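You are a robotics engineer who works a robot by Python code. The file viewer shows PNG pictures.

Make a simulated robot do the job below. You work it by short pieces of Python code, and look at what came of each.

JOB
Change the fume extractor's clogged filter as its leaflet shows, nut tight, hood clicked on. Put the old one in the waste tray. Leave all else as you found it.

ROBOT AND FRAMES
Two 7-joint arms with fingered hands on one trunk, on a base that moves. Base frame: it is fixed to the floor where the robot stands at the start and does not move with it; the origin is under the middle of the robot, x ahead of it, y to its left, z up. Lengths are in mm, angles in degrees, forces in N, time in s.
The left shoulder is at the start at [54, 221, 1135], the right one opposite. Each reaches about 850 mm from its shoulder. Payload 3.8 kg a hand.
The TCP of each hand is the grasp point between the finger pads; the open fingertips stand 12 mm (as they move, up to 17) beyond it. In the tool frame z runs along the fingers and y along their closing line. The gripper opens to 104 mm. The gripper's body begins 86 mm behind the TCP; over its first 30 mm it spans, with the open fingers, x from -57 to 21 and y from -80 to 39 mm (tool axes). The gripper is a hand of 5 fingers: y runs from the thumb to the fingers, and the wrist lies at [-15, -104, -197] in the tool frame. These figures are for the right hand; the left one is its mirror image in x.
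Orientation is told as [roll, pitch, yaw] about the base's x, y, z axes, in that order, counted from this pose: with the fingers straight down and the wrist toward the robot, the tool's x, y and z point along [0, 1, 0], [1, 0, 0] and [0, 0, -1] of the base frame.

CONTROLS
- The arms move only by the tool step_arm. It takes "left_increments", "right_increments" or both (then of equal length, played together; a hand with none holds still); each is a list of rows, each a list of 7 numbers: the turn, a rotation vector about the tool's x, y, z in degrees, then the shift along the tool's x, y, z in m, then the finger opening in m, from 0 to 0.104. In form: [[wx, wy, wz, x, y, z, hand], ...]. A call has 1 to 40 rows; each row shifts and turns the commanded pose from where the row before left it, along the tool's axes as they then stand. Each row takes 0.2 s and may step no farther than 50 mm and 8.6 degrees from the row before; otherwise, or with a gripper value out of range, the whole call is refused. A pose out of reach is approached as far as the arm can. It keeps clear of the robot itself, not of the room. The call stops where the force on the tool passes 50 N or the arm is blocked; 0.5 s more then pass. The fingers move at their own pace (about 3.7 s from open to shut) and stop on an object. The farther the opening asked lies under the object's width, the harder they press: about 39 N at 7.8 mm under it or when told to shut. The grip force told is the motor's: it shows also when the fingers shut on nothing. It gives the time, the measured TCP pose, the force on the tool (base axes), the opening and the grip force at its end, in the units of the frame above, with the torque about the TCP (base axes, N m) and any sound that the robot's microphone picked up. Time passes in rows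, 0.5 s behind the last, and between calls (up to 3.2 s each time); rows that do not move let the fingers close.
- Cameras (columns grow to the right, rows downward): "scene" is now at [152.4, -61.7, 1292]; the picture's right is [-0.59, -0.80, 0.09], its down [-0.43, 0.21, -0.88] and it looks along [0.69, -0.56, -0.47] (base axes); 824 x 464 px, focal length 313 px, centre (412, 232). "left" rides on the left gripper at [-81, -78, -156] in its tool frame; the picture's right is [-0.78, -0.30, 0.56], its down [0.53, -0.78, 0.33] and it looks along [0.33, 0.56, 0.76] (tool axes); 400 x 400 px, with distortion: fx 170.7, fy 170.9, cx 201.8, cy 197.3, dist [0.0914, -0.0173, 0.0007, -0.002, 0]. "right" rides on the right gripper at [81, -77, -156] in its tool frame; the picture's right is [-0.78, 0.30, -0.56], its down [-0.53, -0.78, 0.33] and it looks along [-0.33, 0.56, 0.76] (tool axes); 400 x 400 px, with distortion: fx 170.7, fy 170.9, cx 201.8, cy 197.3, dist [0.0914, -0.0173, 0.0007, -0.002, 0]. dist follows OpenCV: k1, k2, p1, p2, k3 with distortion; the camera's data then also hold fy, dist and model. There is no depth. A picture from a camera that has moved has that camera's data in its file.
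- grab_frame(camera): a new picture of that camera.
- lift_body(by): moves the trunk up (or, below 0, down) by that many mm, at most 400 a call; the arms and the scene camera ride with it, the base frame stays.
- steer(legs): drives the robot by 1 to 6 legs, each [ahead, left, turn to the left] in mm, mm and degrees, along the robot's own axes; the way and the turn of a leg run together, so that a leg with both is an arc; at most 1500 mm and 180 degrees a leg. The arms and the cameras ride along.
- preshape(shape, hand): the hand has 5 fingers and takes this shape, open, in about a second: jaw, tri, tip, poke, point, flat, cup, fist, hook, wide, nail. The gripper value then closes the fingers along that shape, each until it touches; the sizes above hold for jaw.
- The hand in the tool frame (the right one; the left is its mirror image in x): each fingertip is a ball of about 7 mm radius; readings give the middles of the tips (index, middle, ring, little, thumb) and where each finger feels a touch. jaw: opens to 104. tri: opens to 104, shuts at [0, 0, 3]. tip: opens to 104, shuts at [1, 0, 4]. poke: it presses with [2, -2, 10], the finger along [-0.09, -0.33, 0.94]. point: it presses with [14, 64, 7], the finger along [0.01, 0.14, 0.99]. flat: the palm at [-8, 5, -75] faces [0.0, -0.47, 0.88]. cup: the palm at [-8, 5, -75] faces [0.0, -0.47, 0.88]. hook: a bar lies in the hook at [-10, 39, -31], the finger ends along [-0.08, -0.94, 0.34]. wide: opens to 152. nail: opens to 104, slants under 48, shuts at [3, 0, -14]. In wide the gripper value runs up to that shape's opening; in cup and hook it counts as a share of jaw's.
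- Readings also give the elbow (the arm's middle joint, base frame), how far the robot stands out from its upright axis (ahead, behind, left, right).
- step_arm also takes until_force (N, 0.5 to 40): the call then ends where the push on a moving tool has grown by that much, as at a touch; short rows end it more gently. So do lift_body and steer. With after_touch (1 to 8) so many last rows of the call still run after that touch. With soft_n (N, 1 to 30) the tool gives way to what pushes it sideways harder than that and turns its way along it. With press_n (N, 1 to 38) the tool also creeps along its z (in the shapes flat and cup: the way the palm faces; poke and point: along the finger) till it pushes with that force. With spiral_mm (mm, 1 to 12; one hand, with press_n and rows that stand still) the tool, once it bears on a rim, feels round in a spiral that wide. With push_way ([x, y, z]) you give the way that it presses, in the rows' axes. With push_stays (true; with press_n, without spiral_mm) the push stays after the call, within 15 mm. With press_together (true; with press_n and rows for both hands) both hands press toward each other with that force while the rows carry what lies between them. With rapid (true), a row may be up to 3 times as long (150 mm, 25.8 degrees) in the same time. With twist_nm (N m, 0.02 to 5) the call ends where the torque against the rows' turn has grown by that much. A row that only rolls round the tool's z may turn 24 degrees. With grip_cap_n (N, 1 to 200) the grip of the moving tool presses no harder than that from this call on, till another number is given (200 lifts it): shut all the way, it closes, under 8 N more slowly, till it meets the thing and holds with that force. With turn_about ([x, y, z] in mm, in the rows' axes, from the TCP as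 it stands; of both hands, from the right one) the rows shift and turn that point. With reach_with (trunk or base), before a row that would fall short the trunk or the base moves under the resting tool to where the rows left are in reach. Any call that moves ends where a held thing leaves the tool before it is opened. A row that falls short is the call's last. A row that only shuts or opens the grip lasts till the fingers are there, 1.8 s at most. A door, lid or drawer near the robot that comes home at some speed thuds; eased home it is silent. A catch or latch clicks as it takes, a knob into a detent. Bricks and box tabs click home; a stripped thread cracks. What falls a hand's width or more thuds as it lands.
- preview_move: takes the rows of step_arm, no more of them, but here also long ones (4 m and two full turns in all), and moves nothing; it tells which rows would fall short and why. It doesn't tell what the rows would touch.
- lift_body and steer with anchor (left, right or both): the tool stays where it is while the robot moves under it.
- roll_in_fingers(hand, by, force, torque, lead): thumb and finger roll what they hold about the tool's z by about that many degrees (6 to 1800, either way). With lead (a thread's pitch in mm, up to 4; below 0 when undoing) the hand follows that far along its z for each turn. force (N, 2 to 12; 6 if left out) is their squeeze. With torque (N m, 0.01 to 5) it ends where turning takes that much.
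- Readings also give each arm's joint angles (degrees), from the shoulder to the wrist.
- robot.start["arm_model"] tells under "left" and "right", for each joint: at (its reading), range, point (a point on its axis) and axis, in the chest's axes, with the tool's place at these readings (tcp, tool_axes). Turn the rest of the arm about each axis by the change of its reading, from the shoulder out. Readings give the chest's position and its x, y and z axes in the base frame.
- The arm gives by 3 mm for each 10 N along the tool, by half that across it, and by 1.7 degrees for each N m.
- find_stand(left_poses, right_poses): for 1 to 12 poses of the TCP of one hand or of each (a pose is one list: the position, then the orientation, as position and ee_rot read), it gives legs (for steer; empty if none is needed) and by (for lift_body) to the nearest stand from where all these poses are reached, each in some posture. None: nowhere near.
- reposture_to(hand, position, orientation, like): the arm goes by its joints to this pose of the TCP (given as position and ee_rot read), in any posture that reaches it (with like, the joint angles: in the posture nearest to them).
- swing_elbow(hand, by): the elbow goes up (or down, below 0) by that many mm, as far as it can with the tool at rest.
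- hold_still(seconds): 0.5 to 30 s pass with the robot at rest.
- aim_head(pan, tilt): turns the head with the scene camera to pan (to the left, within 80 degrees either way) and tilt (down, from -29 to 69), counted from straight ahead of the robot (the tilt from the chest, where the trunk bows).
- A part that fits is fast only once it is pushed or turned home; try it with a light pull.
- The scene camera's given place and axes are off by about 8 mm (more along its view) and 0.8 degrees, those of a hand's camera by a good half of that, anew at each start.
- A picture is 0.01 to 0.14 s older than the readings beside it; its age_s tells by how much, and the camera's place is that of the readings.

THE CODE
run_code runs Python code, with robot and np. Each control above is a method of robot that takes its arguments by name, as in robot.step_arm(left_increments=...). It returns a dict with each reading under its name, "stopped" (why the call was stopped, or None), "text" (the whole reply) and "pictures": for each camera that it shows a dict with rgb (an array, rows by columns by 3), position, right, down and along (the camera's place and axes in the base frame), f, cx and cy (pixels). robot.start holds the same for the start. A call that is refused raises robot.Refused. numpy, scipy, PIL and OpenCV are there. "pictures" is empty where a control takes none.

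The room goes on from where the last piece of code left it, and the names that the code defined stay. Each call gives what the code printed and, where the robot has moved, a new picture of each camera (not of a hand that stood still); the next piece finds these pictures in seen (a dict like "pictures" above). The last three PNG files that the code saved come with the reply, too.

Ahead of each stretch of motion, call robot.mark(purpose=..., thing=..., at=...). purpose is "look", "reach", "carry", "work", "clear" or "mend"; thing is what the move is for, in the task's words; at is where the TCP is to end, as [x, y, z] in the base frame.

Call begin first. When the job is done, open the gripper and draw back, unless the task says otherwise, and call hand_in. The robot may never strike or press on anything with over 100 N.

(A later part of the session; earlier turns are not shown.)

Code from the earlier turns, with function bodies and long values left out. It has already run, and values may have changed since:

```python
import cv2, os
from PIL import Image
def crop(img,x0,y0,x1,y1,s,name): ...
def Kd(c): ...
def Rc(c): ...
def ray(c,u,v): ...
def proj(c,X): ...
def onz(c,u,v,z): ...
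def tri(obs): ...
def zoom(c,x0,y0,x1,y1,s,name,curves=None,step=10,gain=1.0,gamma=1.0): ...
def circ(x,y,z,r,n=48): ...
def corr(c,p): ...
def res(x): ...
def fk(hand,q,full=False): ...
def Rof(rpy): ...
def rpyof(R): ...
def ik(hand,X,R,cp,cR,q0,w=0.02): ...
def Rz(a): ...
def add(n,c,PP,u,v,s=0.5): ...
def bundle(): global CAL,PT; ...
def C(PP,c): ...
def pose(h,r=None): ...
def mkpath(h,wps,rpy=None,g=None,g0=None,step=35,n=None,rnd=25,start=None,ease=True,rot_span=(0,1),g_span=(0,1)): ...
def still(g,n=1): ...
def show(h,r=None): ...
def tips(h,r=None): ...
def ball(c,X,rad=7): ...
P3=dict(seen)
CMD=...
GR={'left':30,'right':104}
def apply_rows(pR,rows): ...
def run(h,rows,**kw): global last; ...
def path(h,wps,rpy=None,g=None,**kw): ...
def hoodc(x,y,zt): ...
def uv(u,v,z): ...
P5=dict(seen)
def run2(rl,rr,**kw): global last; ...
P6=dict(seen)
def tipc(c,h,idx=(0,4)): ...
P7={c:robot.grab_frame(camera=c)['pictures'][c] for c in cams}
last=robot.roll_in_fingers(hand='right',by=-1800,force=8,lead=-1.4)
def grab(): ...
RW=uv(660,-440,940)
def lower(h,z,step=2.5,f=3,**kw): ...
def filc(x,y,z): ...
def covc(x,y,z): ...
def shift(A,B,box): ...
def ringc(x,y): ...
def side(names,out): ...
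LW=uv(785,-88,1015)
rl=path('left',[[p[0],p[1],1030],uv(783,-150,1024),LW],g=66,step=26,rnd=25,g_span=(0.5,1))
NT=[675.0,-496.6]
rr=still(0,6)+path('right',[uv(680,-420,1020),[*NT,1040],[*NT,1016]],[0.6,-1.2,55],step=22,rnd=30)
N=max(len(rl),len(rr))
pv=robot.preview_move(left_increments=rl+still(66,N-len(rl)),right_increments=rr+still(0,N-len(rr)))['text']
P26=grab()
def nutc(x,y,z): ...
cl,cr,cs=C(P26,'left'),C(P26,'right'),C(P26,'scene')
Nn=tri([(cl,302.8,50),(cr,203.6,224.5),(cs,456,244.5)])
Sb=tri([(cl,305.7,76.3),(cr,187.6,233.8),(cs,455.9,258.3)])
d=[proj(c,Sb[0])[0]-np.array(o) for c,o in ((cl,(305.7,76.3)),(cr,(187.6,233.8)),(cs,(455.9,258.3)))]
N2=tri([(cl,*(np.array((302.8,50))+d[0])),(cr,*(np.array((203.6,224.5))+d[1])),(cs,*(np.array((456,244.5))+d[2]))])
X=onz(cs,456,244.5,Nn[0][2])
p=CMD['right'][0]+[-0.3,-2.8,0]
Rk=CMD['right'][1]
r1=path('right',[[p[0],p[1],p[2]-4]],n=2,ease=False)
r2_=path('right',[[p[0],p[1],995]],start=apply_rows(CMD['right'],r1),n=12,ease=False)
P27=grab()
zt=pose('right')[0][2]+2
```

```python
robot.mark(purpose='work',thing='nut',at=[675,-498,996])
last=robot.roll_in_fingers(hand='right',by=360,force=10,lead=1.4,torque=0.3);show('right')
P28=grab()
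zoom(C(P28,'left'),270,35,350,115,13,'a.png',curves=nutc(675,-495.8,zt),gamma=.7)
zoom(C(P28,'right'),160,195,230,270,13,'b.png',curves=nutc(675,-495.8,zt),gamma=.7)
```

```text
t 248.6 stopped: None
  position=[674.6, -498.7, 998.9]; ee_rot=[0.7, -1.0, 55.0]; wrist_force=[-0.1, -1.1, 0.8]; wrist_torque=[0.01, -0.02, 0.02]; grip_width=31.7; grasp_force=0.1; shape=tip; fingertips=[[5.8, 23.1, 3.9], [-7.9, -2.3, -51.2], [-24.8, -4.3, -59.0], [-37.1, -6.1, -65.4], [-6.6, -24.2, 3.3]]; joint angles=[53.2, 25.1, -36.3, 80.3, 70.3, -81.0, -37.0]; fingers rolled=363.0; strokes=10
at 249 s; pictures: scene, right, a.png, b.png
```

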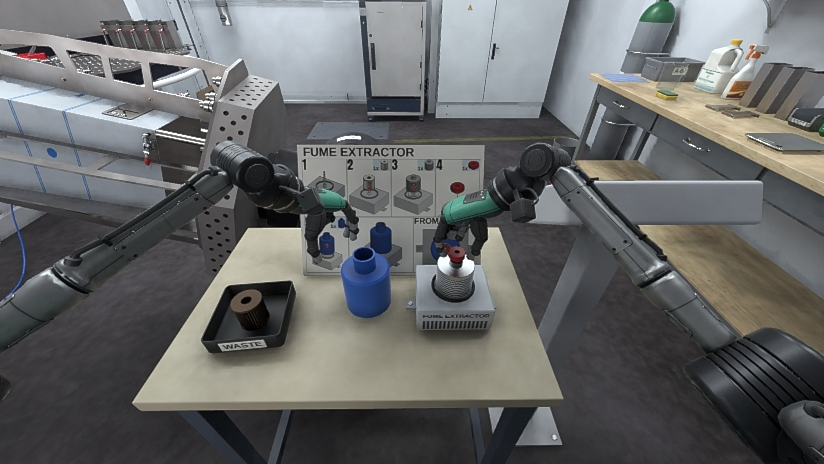

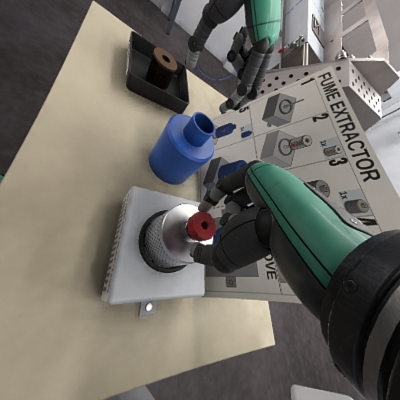

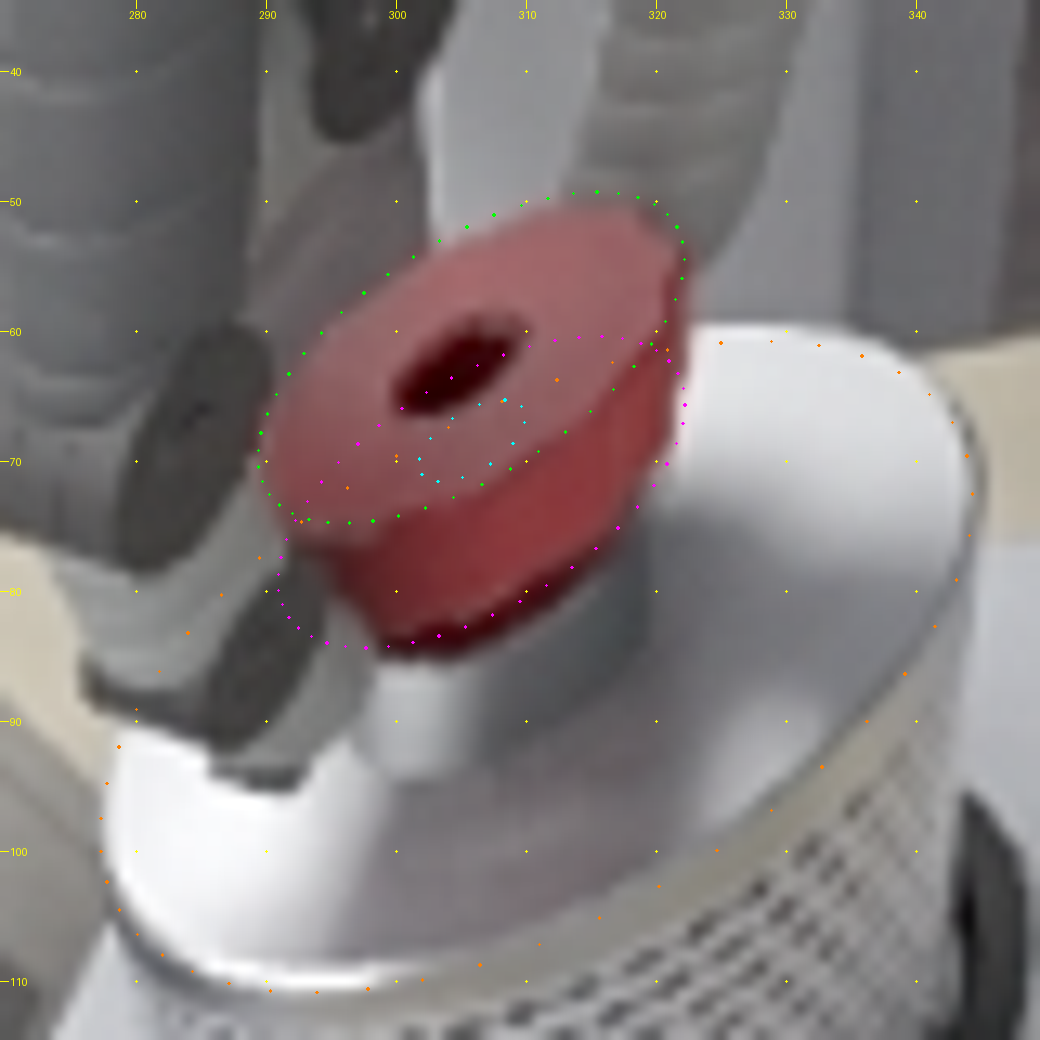

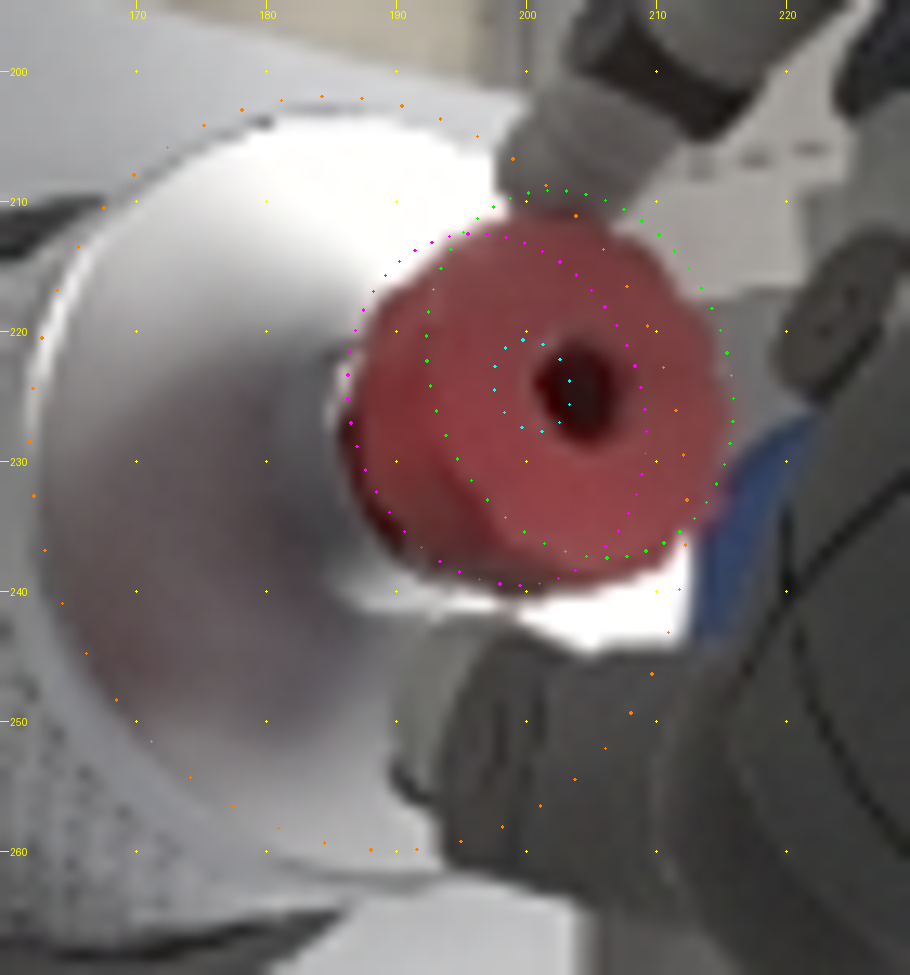

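```python
last=robot.roll_in_fingers(hand='right',by=1080,force=10,lead=1.4,torque=0.3);show('right')
P29=grab();r29=last
zoom(C(P29,'left'),270,35,350,115,13,'a.png',curves=nutc(675,-495.8,998.5),gamma=.7)
zoom(C(P29,'right'),160,195,230,270,13,'b.png',curves=nutc(675,-495.8,998.5),gamma=.7)
zoom(C(P29,'scene'),432,232,480,282,15,'t1.jpg',gamma=.7);zoom(C(P7,'scene'),432,232,480,282,15,'t2.jpg',gamma=.7);side(['t1.jpg','t2.jpg'],'c.png')
```

```text
t 295.5 stopped: the twist at the wrist rose to the torque asked for
  position=[673.4, -497.8, 995.5]; ee_rot=[0.5, -1.2, 51.1]; wrist_force=[-0.2, -0.5, 1.0]; mean force=[-1.24, 1.37, 0.0]; wrist_torque=[0.0, -0.02, 0.01]; grip_width=38.2; grasp_force=0.1; shape=tip; fingertips=[[1.6, 25.5, 4.4], [-8.9, -4.3, -47.9], [-25.3, -7.1, -58.8], [-36.7, -6.3, -64.4], [-0.2, -26.8, 3.1]]; joint angles=[51.9, 26.2, -36.9, 83.1, 68.2, -78.9, -32.2]; fingers rolled=586.0; strokes=16
at 296 s; pictures: scene, right, a.png, b.png, c.png
```

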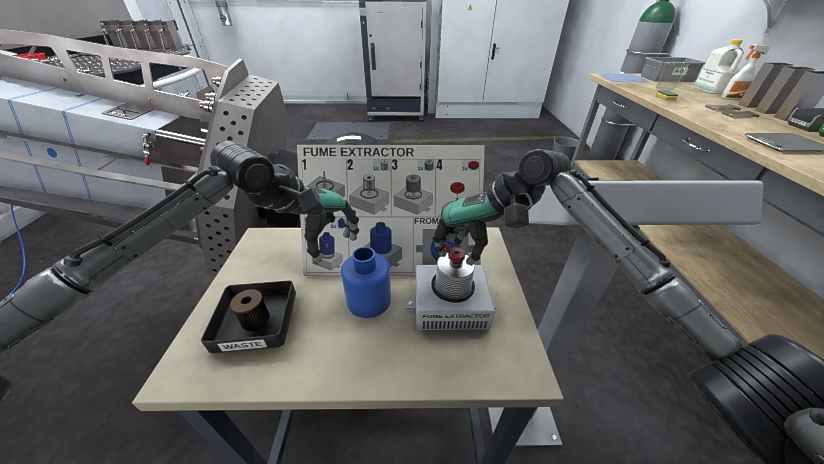

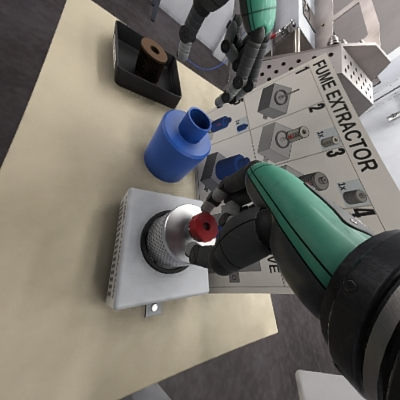

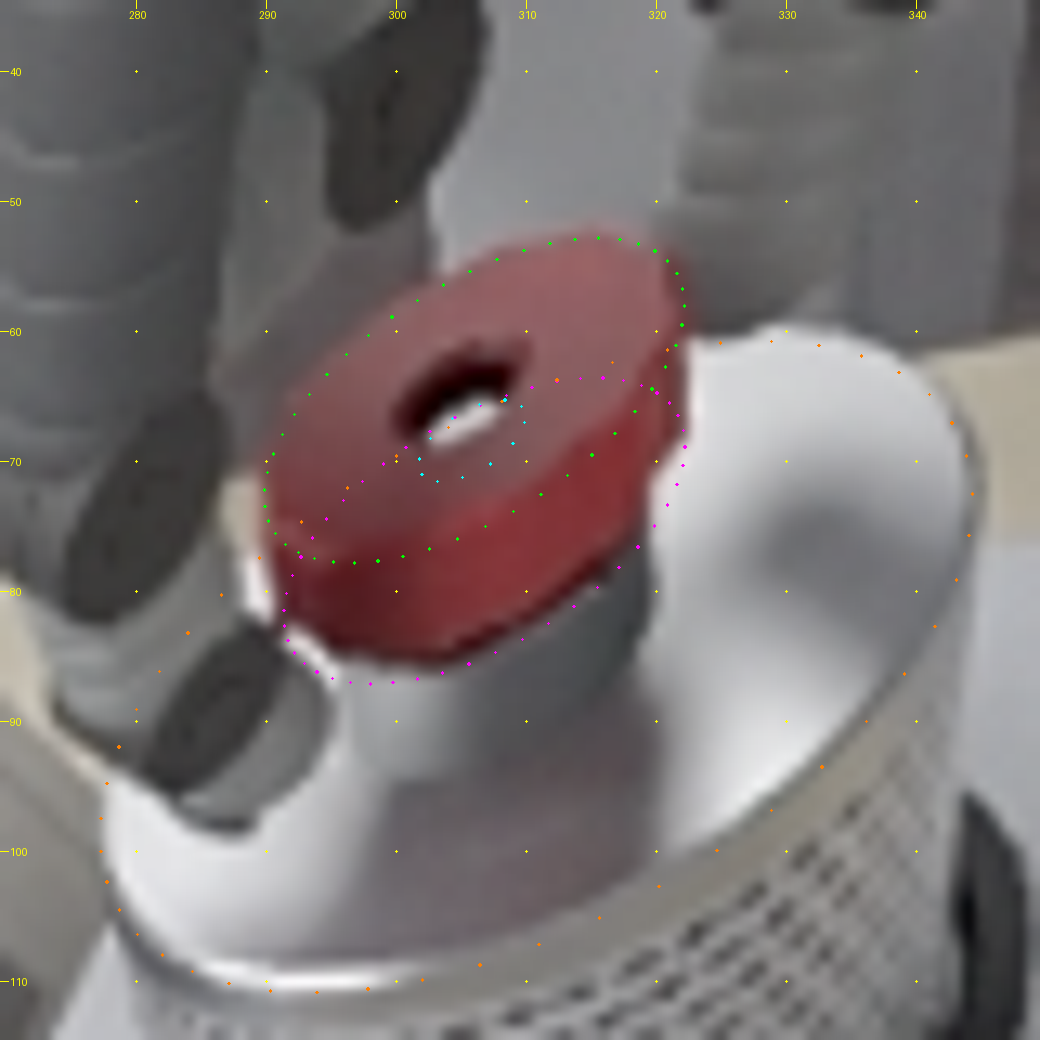

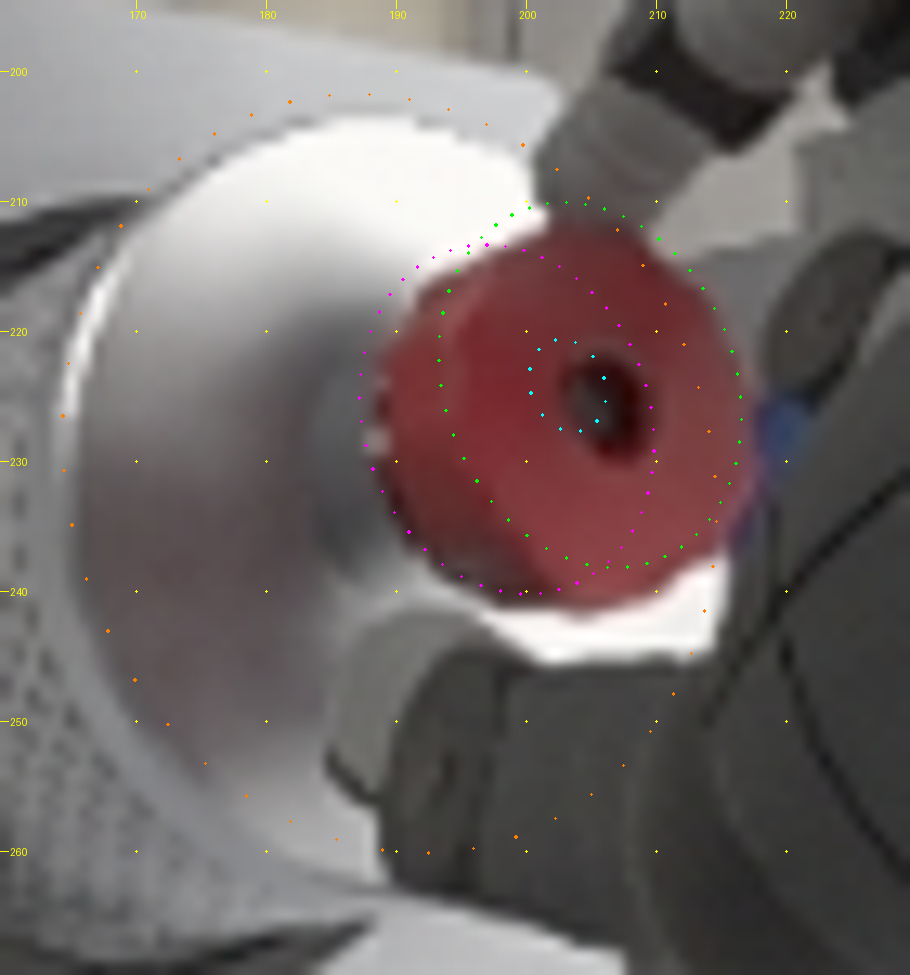

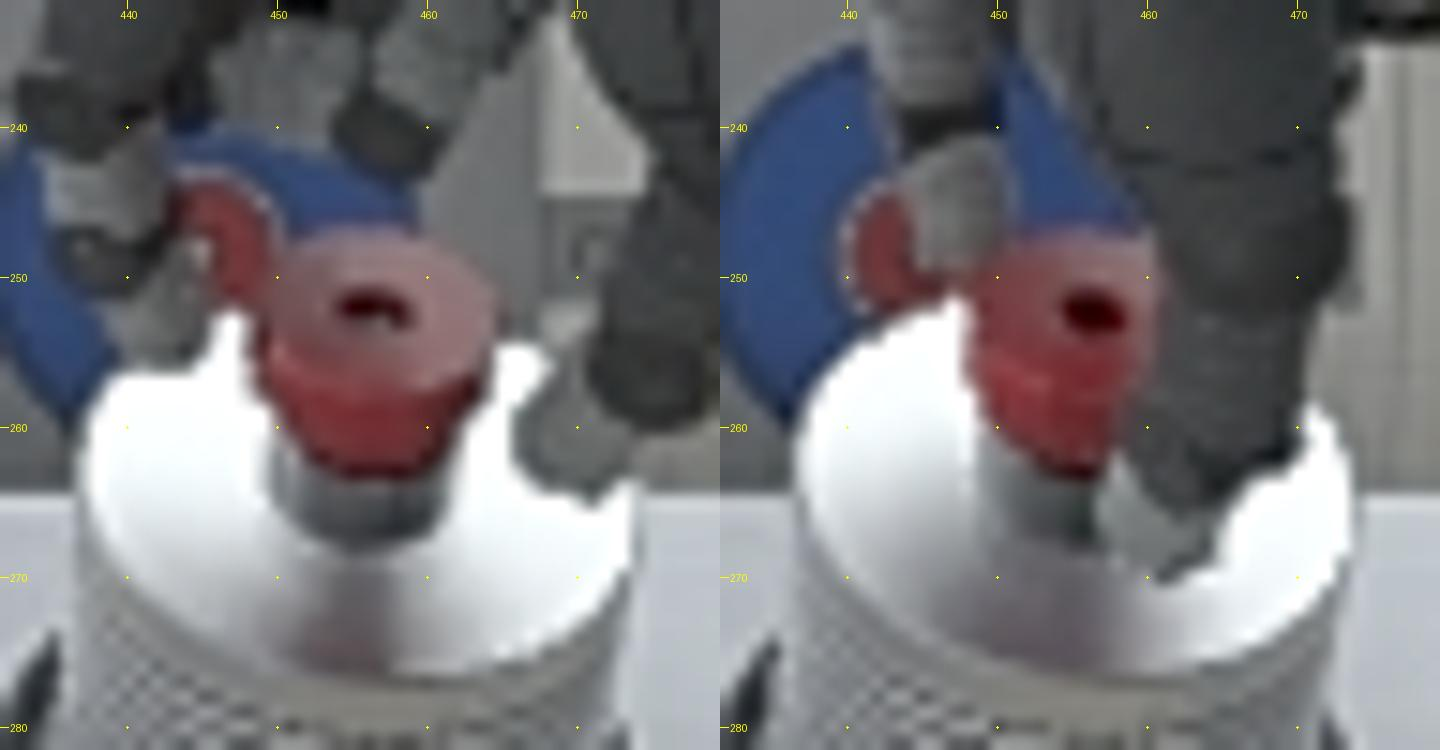

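```python
def rect(c,X,half=22,s=16,gamma=.7):
    g=np.arange(-half,half,1/s);xx,yy=np.meshgrid(g,g)
    Q=np.c_[X[0]-yy.ravel(),X[1]-xx.ravel(),np.full(xx.size,X[2])]
    p=proj(c,Q).astype(np.float32)
    im=cv2.remap(c['rgb'],p[:,0].reshape(xx.shape),p[:,1].reshape(xx.shape),cv2.INTER_CUBIC)
    return (255*(im/255.)**gamma).astype(np.uint8)
ims=[]
for PP,c,o in [(P5,'left',(287.4,59.8)),(P6,'left',(297,79.7)),(P6,'right',(192,232.5)),(P29,'left',(305,64.8)),(P29,'right',(206.2,226))]:
    cc=C(PP,c);ims.append(rect(cc,onz(cc,*o,998.5),s=11))
ims.append(np.zeros_like(ims[0]))
Image.fromarray(np.vstack([np.hstack(ims[:3]),np.hstack([ims[5],ims[3],ims[4]])])).save('a.png')
zoom(C(P6,'left'),275,60,322,112,16,'t1.jpg',gamma=.7);zoom(C(P29,'left'),283,45,330,97,16,'t2.jpg',gamma=.7);side(['t1.jpg','t2.jpg'],'b.png')
print(r29['text'])
```

```text
t: 295.5
left_position: [738.8, -277.6, 1014.3]
left_ee_rot: [-0.1, -0.1, -50.1]
left_wrist_force: [-0.6, -0.5, -0.5]
left_mean force: [-0.18, 0.05, 0.29]
left_wrist_torque: [0.02, -0.01, -0.02]
left_grip_width: 68.0
left_grasp_force: 0.0
left_shape: tri
left_fingertips: [[-8.8, 39.8, 3.7], [9.2, 40.1, 4.2], [24.3, -7.1, -55.3], [36.3, -8.3, -62.2], [0.9, -40.7, 3.3]]
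left_joint angles: [59.6, 43.0, -51.9, 94.4, 63.9, -67.5, 4.6]
left_elbow: [473.2, 57.4, 1138.2]
right_position: [673.4, -497.8, 995.5]
right_ee_rot: [0.5, -1.2, 51.1]
right_wrist_force: [-0.2, -0.5, 1.0]
right_mean force: [-1.24, 1.37, 0.0]
right_wrist_torque: [0.0, -0.02, 0.01]
right_grip_width: 38.2
right_grasp_force: 0.1
right_shape: tip
right_fingertips: [[1.6, 25.5, 4.4], [-8.9, -4.3, -47.9], [-25.3, -7.1, -58.8], [-36.7, -6.3, -64.4], [-0.2, -26.8, 3.1]]
right_joint angles: [51.9, 26.2, -36.9, 83.1, 68.2, -78.9, -32.2]
right_elbow: [310.0, -662.0, 1091.3]
trunk travel left (down, up): [-323.0, 133.0]
robot x, y, heading: [158.8, -279.4, -14.0]
stands out: [631.0, 364.0, 483.0, 412.0]
chest position: [141.3, -274.2, 1253.2]
chest axes: [[0.9684, -0.2446, -0.0483], [0.2449, 0.9696, 0.0], [0.0468, -0.0118, 0.9988]]
head pan, tilt: [-0.1, 36.0]
fingers rolled: 586.0
strokes: 16
stopped: the twist at the wrist rose to the torque asked for
at 296 s; pictures: a.png, b.png
```

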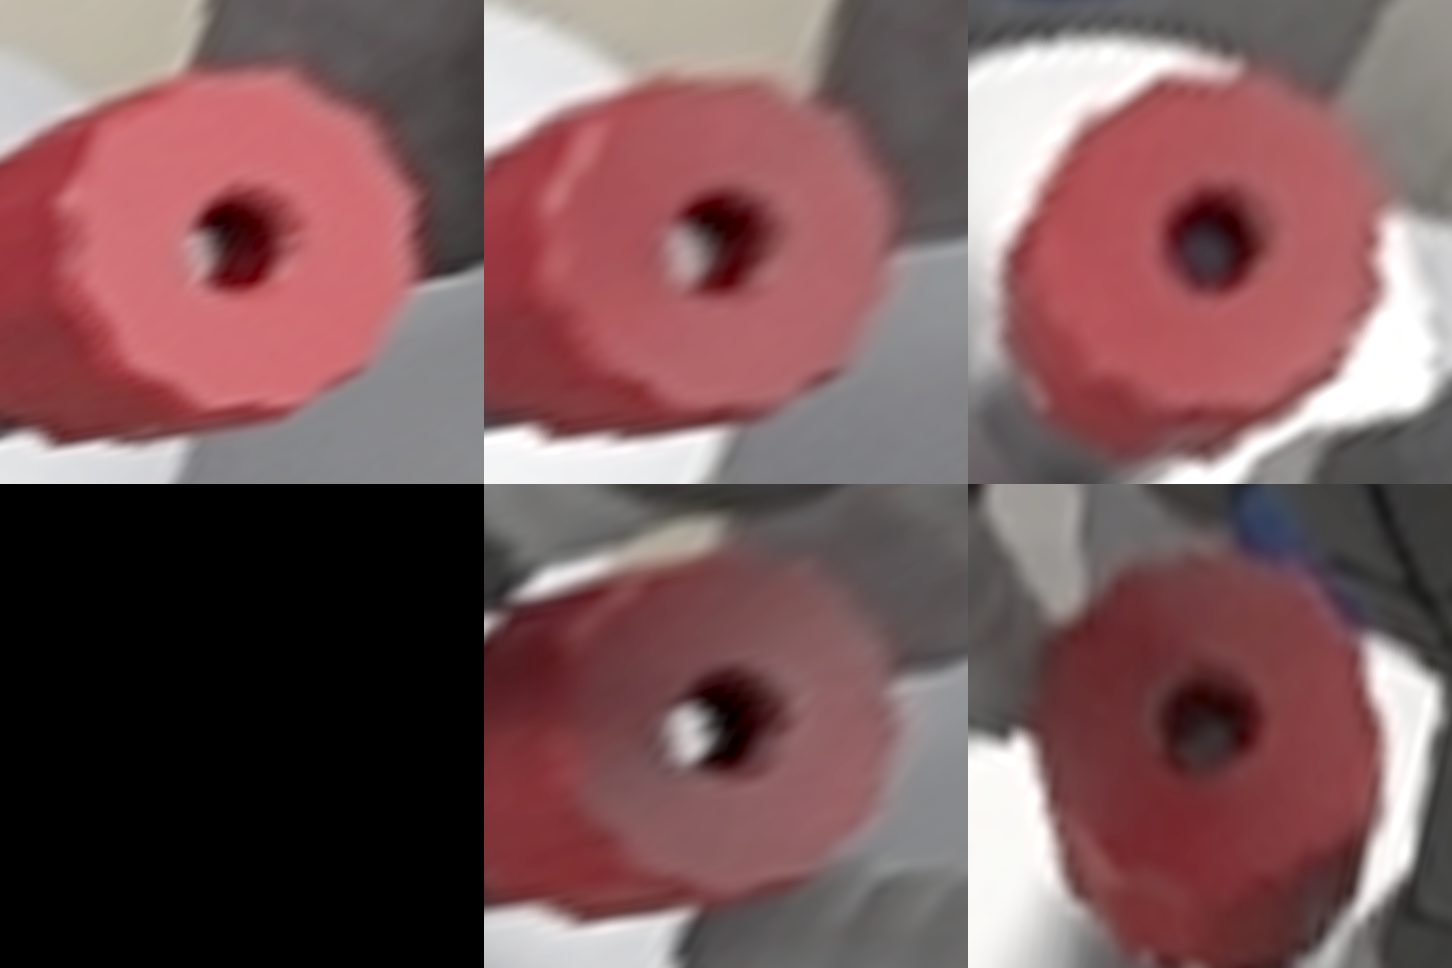

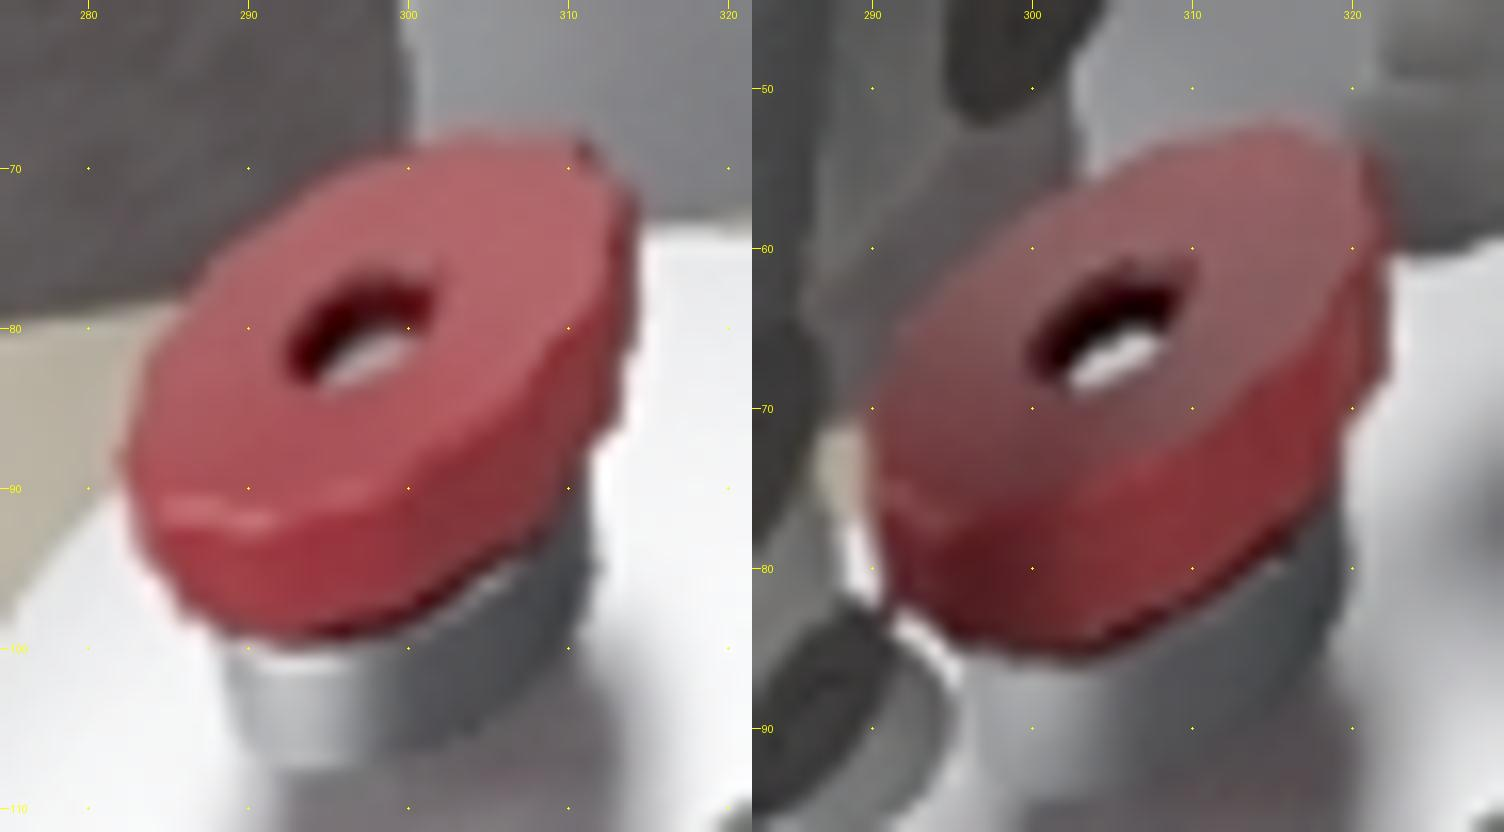

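```python
CMD['right']=pose('right');GR['right']=38
robot.mark(purpose='work',thing='nut',at=[675,-499,996])
run('right',[[0,0,0,-0.002,0,0,0.036]]+still(0,2),grip_cap_n=32)
P30=grab()
run('right',[[0,0,1.5,0,0,0,0]]*16,twist_nm=0.42)
P31=grab()
zoom(C(P30,'right'),180,200,230,255,14,'t1.jpg',gamma=.7);zoom(C(P31,'right'),180,200,230,255,14,'t2.jpg',gamma=.7);side(['t1.jpg','t2.jpg'],'a.png')
zoom(C(P30,'left'),283,45,330,97,16,'t1.jpg',gamma=.7);zoom(C(P31,'left'),283,45,330,97,16,'t2.jpg',gamma=.7);side(['t1.jpg','t2.jpg'],'b.png')
```

```text
t 297.1 stopped: None
  position=[674.3, -498.6, 995.4]; ee_rot=[0.5, -1.1, 51.0]; wrist_force=[-0.3, -0.6, -0.4]; mean force=[-0.14, -0.55, -0.13]; wrist_torque=[0.0, -0.05, -0.05]; grip_width=24.9; grasp_force=32.1; shape=tip; fingertips=[[-0.4, 19.1, 2.1], [-8.6, -2.9, -56.5], [-25.3, -5.8, -63.9], [-36.7, -7.0, -68.5], [1.7, -19.0, 1.5]]; touch=[[1.4, 15.7, 4.0], None, None, None, [-0.3, -14.0, 2.6]]; joint angles=[52.0, 26.2, -36.8, 82.8, 68.2, -79.0, -32.3]; right joints allow a turn about the tool's z of=[190.0, -70.0]
  cmd [ 675.  -499.1  995.5] [ 0.5 -1.2 51.1] meas-cmd [-0.7  0.5 -0.1]
t 301.5 stopped: None
  position=[674.6, -498.6, 995.3]; ee_rot=[0.8, -0.9, 27.7]; wrist_force=[-0.8, -0.2, -0.3]; wrist_torque=[0.01, 0.04, 0.3]; grip_width=23.9; grasp_force=32.1; shape=tip; fingertips=[[1.2, 18.4, 3.0], [-9.1, -1.3, -58.5], [-25.9, -5.0, -66.4], [-37.4, -5.0, -71.2], [-3.2, -18.6, 1.4]]; touch=[[0.8, 15.5, 2.8], None, None, None, [-2.5, -14.0, 2.1]]; joint angles=[47.6, 28.0, -37.1, 93.4, 52.2, -75.6, -3.8]; right joints allow a turn about the tool's z of=[90.0, -90.0]
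  cmd [ 675.  -499.1  995.5] [ 0.9 -0.9 27.1] meas-cmd [-0.4  0.5 -0.2]
at 302 s; pictures: scene, right, a.png, b.png
```

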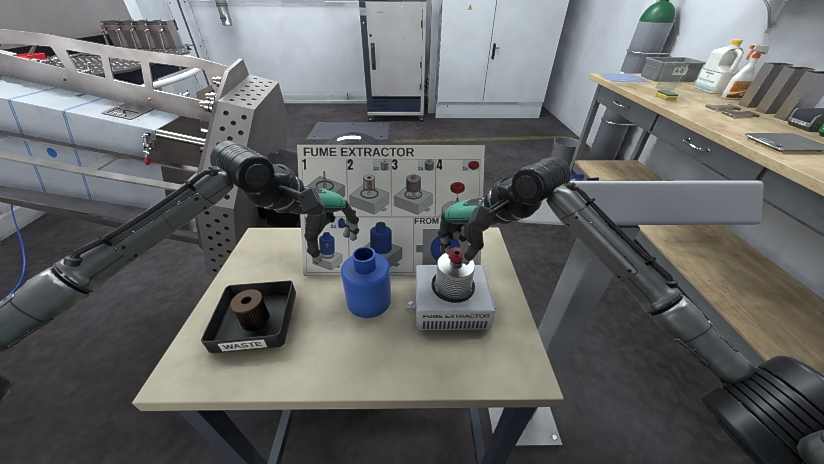

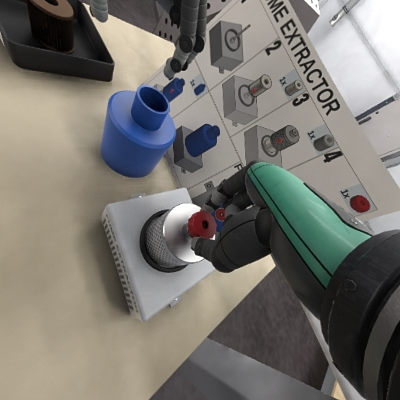

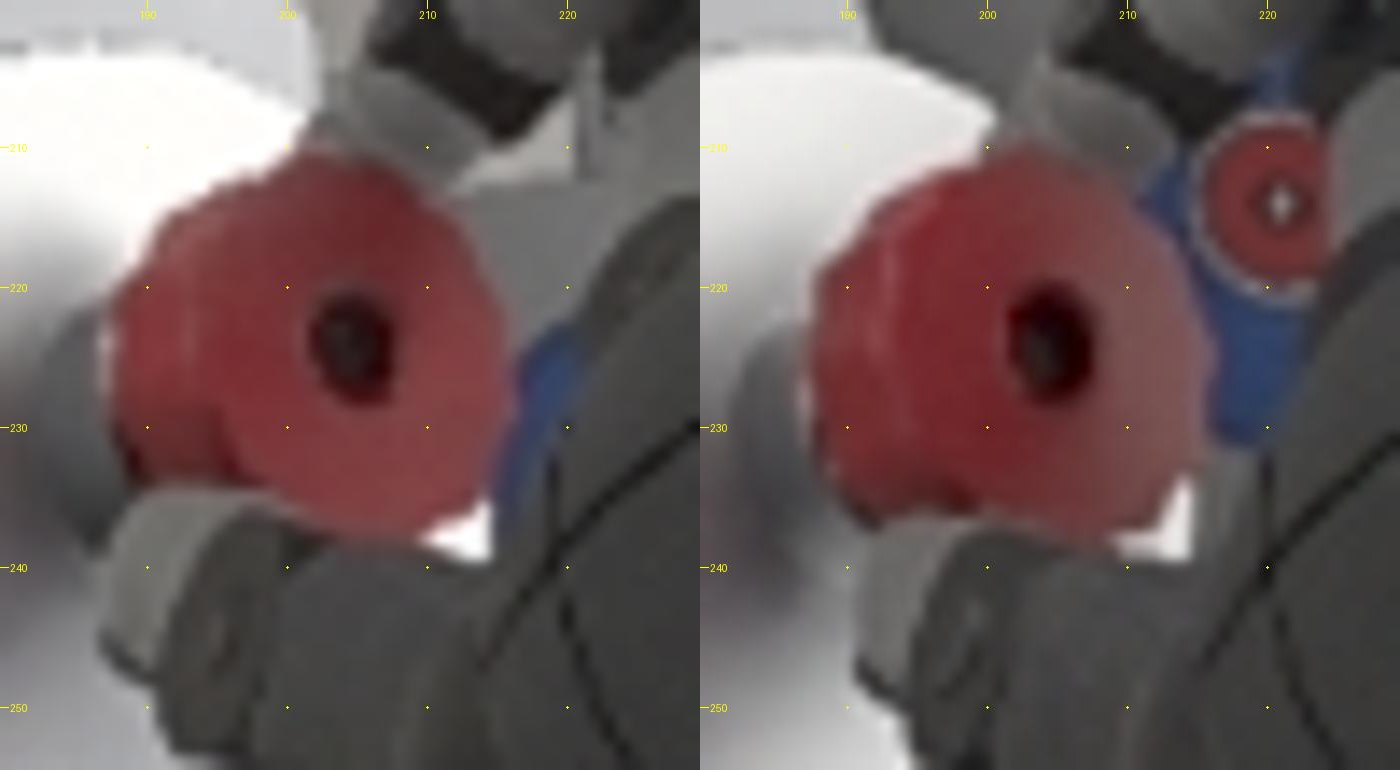

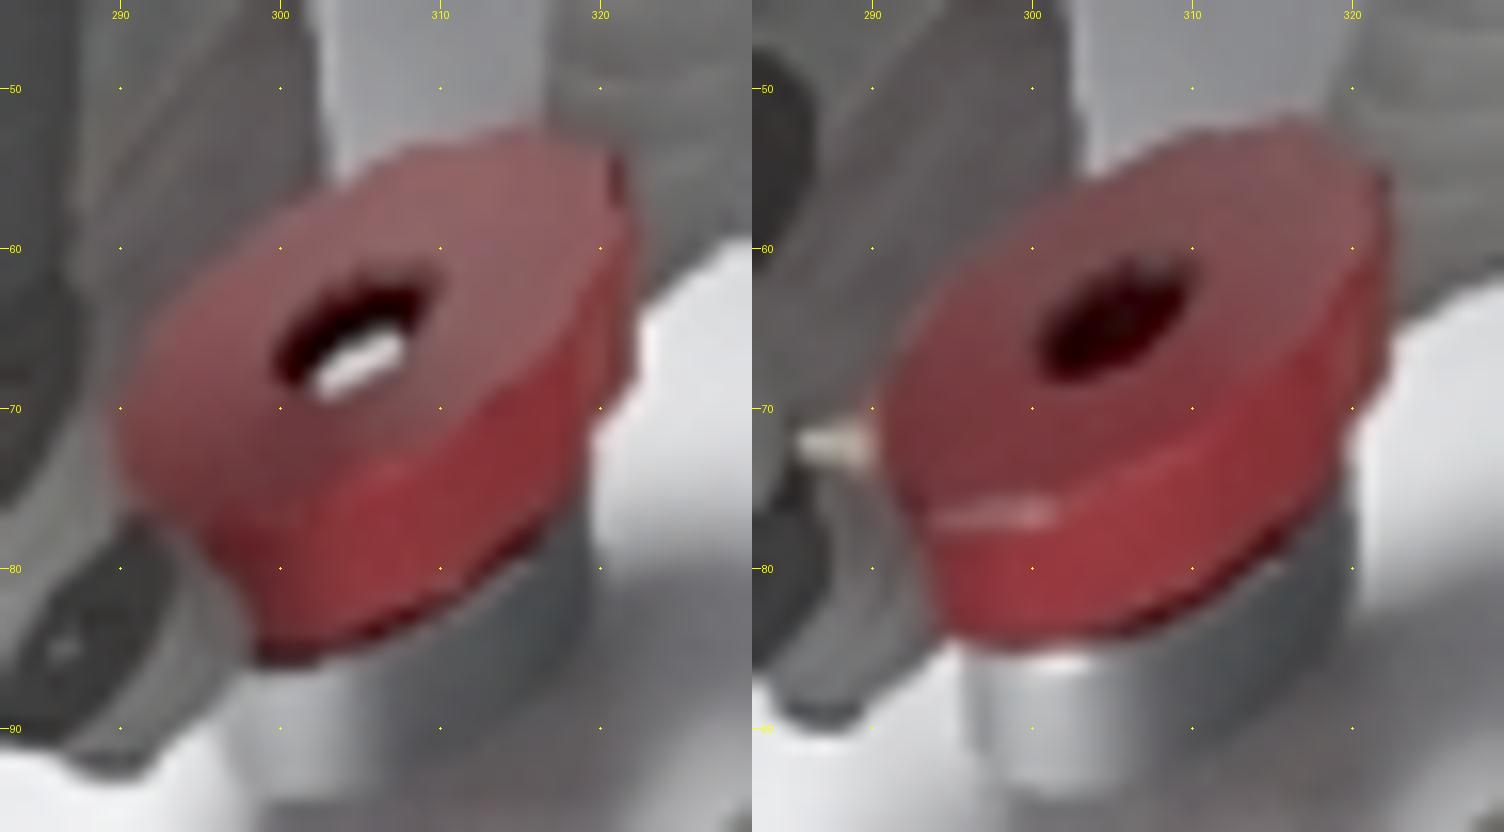

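```python
H0=np.array([736,-326.5,983.5])
zoom(C(P31,'left'),200,170,300,260,11,'a.png',curves=hoodc(*H0))
zoom(C(P31,'right'),90,75,185,185,10,'b.png',curves=hoodc(*H0))
zoom(C(P31,'scene'),330,240,400,325,12,'c.png',curves=hoodc(*H0))
```

```text
at 302 s; pictures: a.png, b.png, c.png
```

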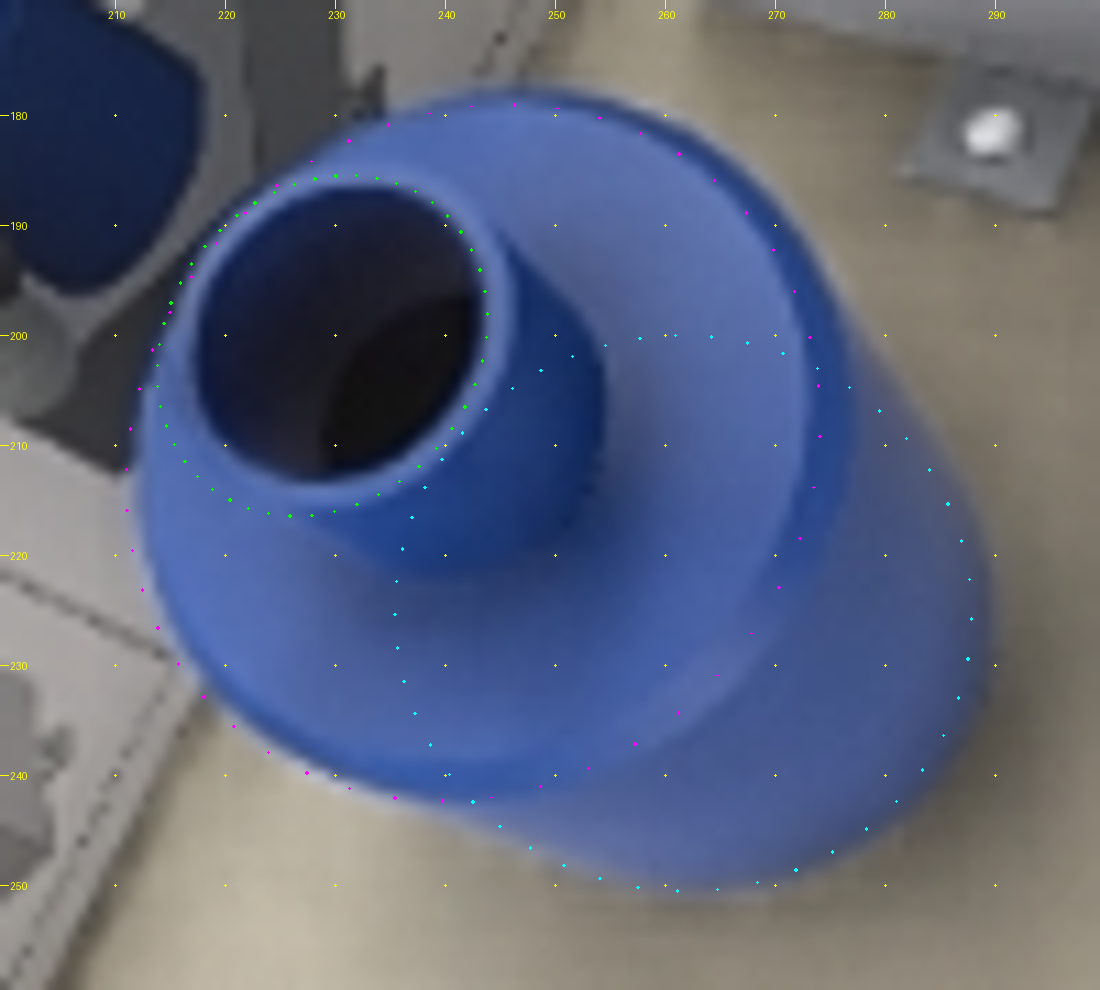

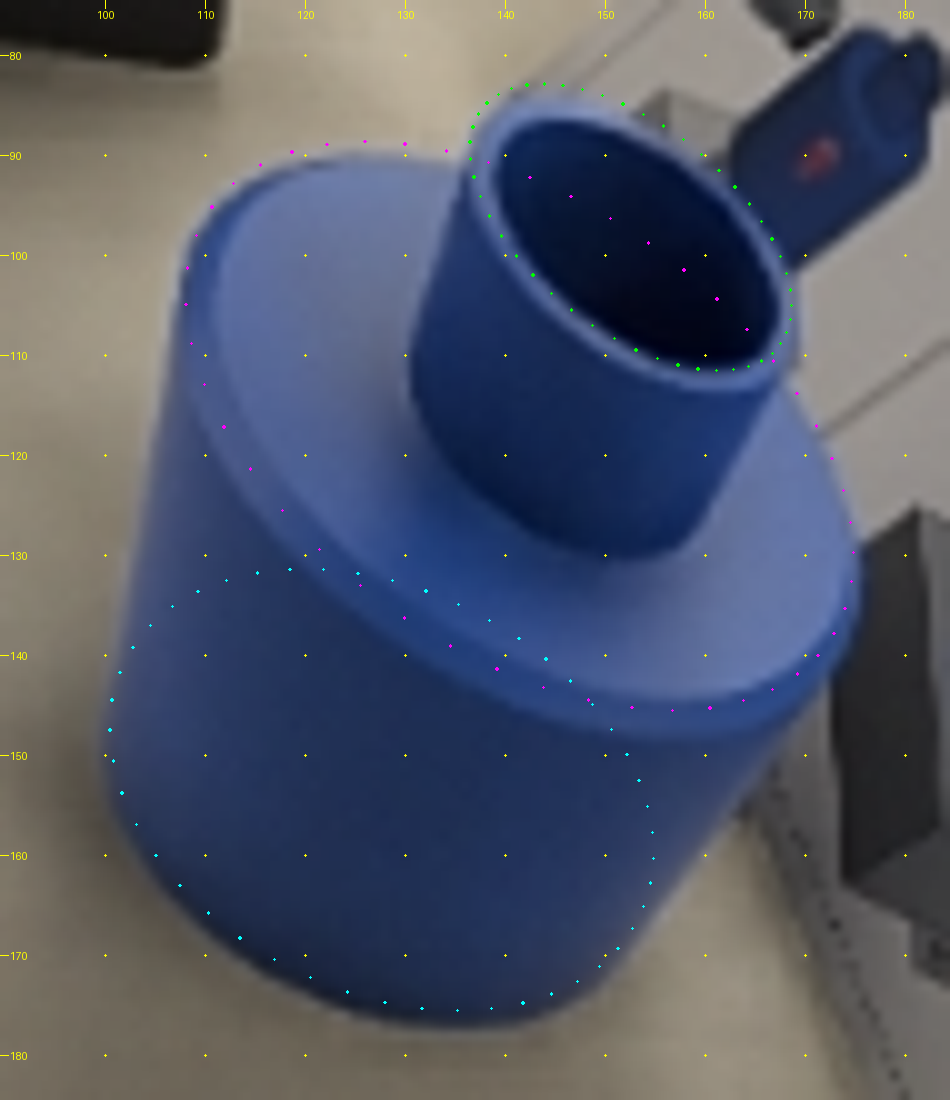

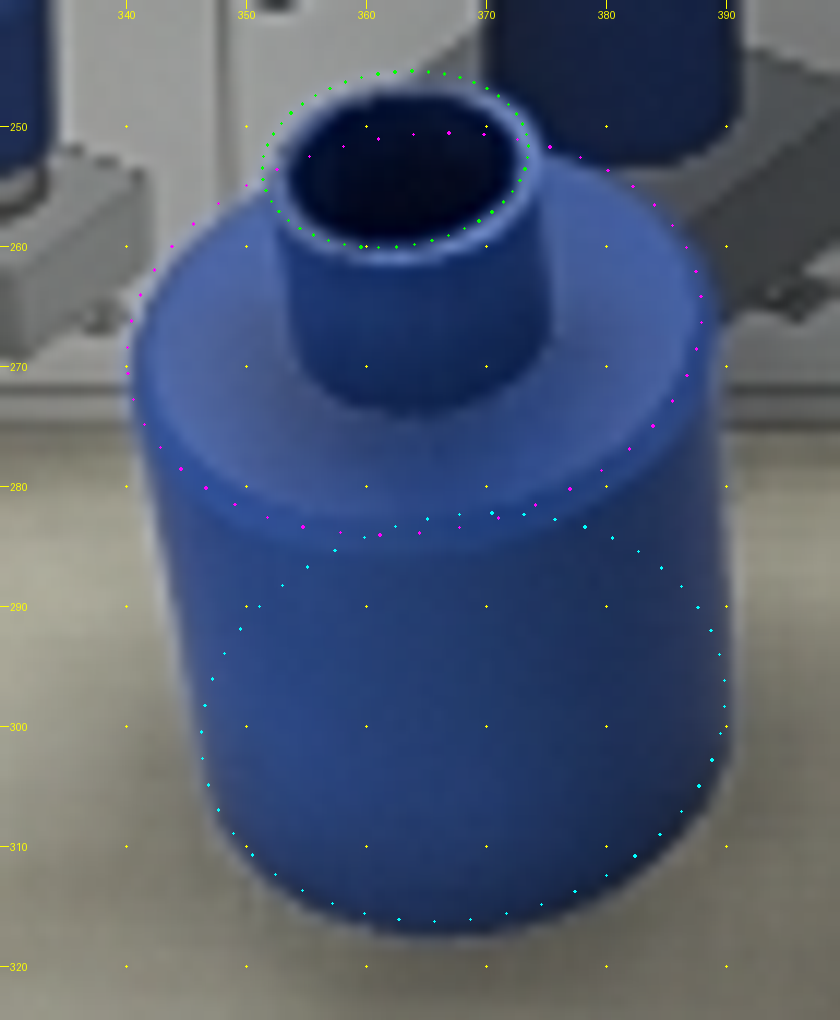

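```python
Hn=tri([(C(P31,'left'),230.2,199.7),(C(P31,'right'),153.3,99.2),(C(P31,'scene'),363,253.3)]);print(Hn)
robot.mark(purpose='clear',thing='nut',at=RW.tolist())
run('right',still(50,1),grip_cap_n=200)
CMD['left']=(np.array([738.8,-277.9,1014.3]),Rof([-0.03,-0.12,-50.13]))
HT=np.array([Hn[0][0]+0.8,Hn[0][1]+0.2,967.3])
p=CMD['right'][0]
rr=path('right',[[p[0],p[1],1035],uv(700,-395,1032),RW],[0,0,30],step=22,rnd=30)
rl=still(66,5)+path('left',[[HT[0],HT[1],1012],HT],[0,0,-50],g=62,step=16,rnd=14)
if last['right_grip_width']>44:
    robot.mark(purpose='reach',thing='hood',at=HT.tolist())
    run2(rl,rr)
P32=grab()
zoom(C(P32,'left'),160,180,290,300,6,'t1.jpg');zoom(C(P3,'left'),160,180,290,300,6,'t2.jpg');side(['t1.jpg','t2.jpg'],'a.png')
zoom(C(P32,'left'),250,30,350,160,7.5,'t1.jpg');zoom(C(P5,'left'),250,30,350,160,7.5,'t2.jpg');side(['t1.jpg','t2.jpg'],'b.png')
```

```text
(array([ 734.4, -327.9,  982.5]), [0.7, 0.5, 0.8])
t 303.2 stopped: None
  position=[674.8, -498.2, 995.7]; ee_rot=[0.8, -0.8, 27.1]; wrist_force=[-0.1, -0.5, -1.3]; mean force=[0.27, -0.07, 0.25]; wrist_torque=[-0.01, 0.02, -0.02]; grip_width=50.6; grasp_force=0.1; shape=tip; fingertips=[[-0.4, 31.9, 3.9], [-8.9, -3.9, -48.4], [-25.5, -7.4, -55.8], [-36.6, -9.1, -61.6], [0.3, -33.2, 2.9]]; joint angles=[47.6, 27.9, -37.1, 93.5, 51.8, -75.7, -3.1]; right joints allow a turn about the tool's z of=[90.0, -90.0]
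  cmd [ 675.  -499.1  995.5] [ 0.9 -0.9 27.1] meas-cmd [-0.2  0.9  0.2]
t 306.5 stopped: None
  position=[735.2, -327.8, 967.8]; ee_rot=[-0.1, -0.1, -50.1]; wrist_force=[0.6, -0.1, -0.1]; wrist_torque=[-0.02, 0.0, 0.01]; grip_width=61.0; grasp_force=0.1; shape=tri; fingertips=[[-9.3, 38.4, 4.3], [8.9, 37.5, 4.0], [25.4, -6.9, -56.0], [36.7, -8.2, -61.8], [0.6, -38.9, 2.9]]; joint angles=[57.8, 35.1, -55.7, 89.3, 56.7, -63.6, 7.6]; left joints allow a turn about the tool's z of=[80.0, -140.0]; right joints allow a turn about the tool's z of=[90.0, -180.0]
  cmd [ 735.2 -327.7  967.3] [  0.   0. -50.] meas-cmd [ 0.  -0.1  0.5]
t 306.5 stopped: None
  position=[530.7, -588.2, 940.9]; ee_rot=[-0.2, 0.0, 30.0]; wrist_force=[0.2, 0.3, 0.4]; wrist_torque=[-0.02, -0.01, 0.01]; grip_width=50.4; grasp_force=0.1; shape=tip; fingertips=[[-0.4, 31.9, 3.9], [-8.9, -3.9, -48.4], [-25.5, -7.4, -55.8], [-36.6, -9.1, -61.6], [0.3, -33.2, 2.9]]; joint angles=[15.6, 54.7, -19.5, 117.6, 63.9, -65.6, -10.7]; left joints allow a turn about the tool's z of=[80.0, -140.0]; right joints allow a turn about the tool's z of=[90.0, -180.0]
  cmd [ 530.9 -589.4  940. ] [ 0.  0. 30.] meas-cmd [-0.2  1.2  0.9]
at 306 s; pictures: scene, right, left, a.png, b.png
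```

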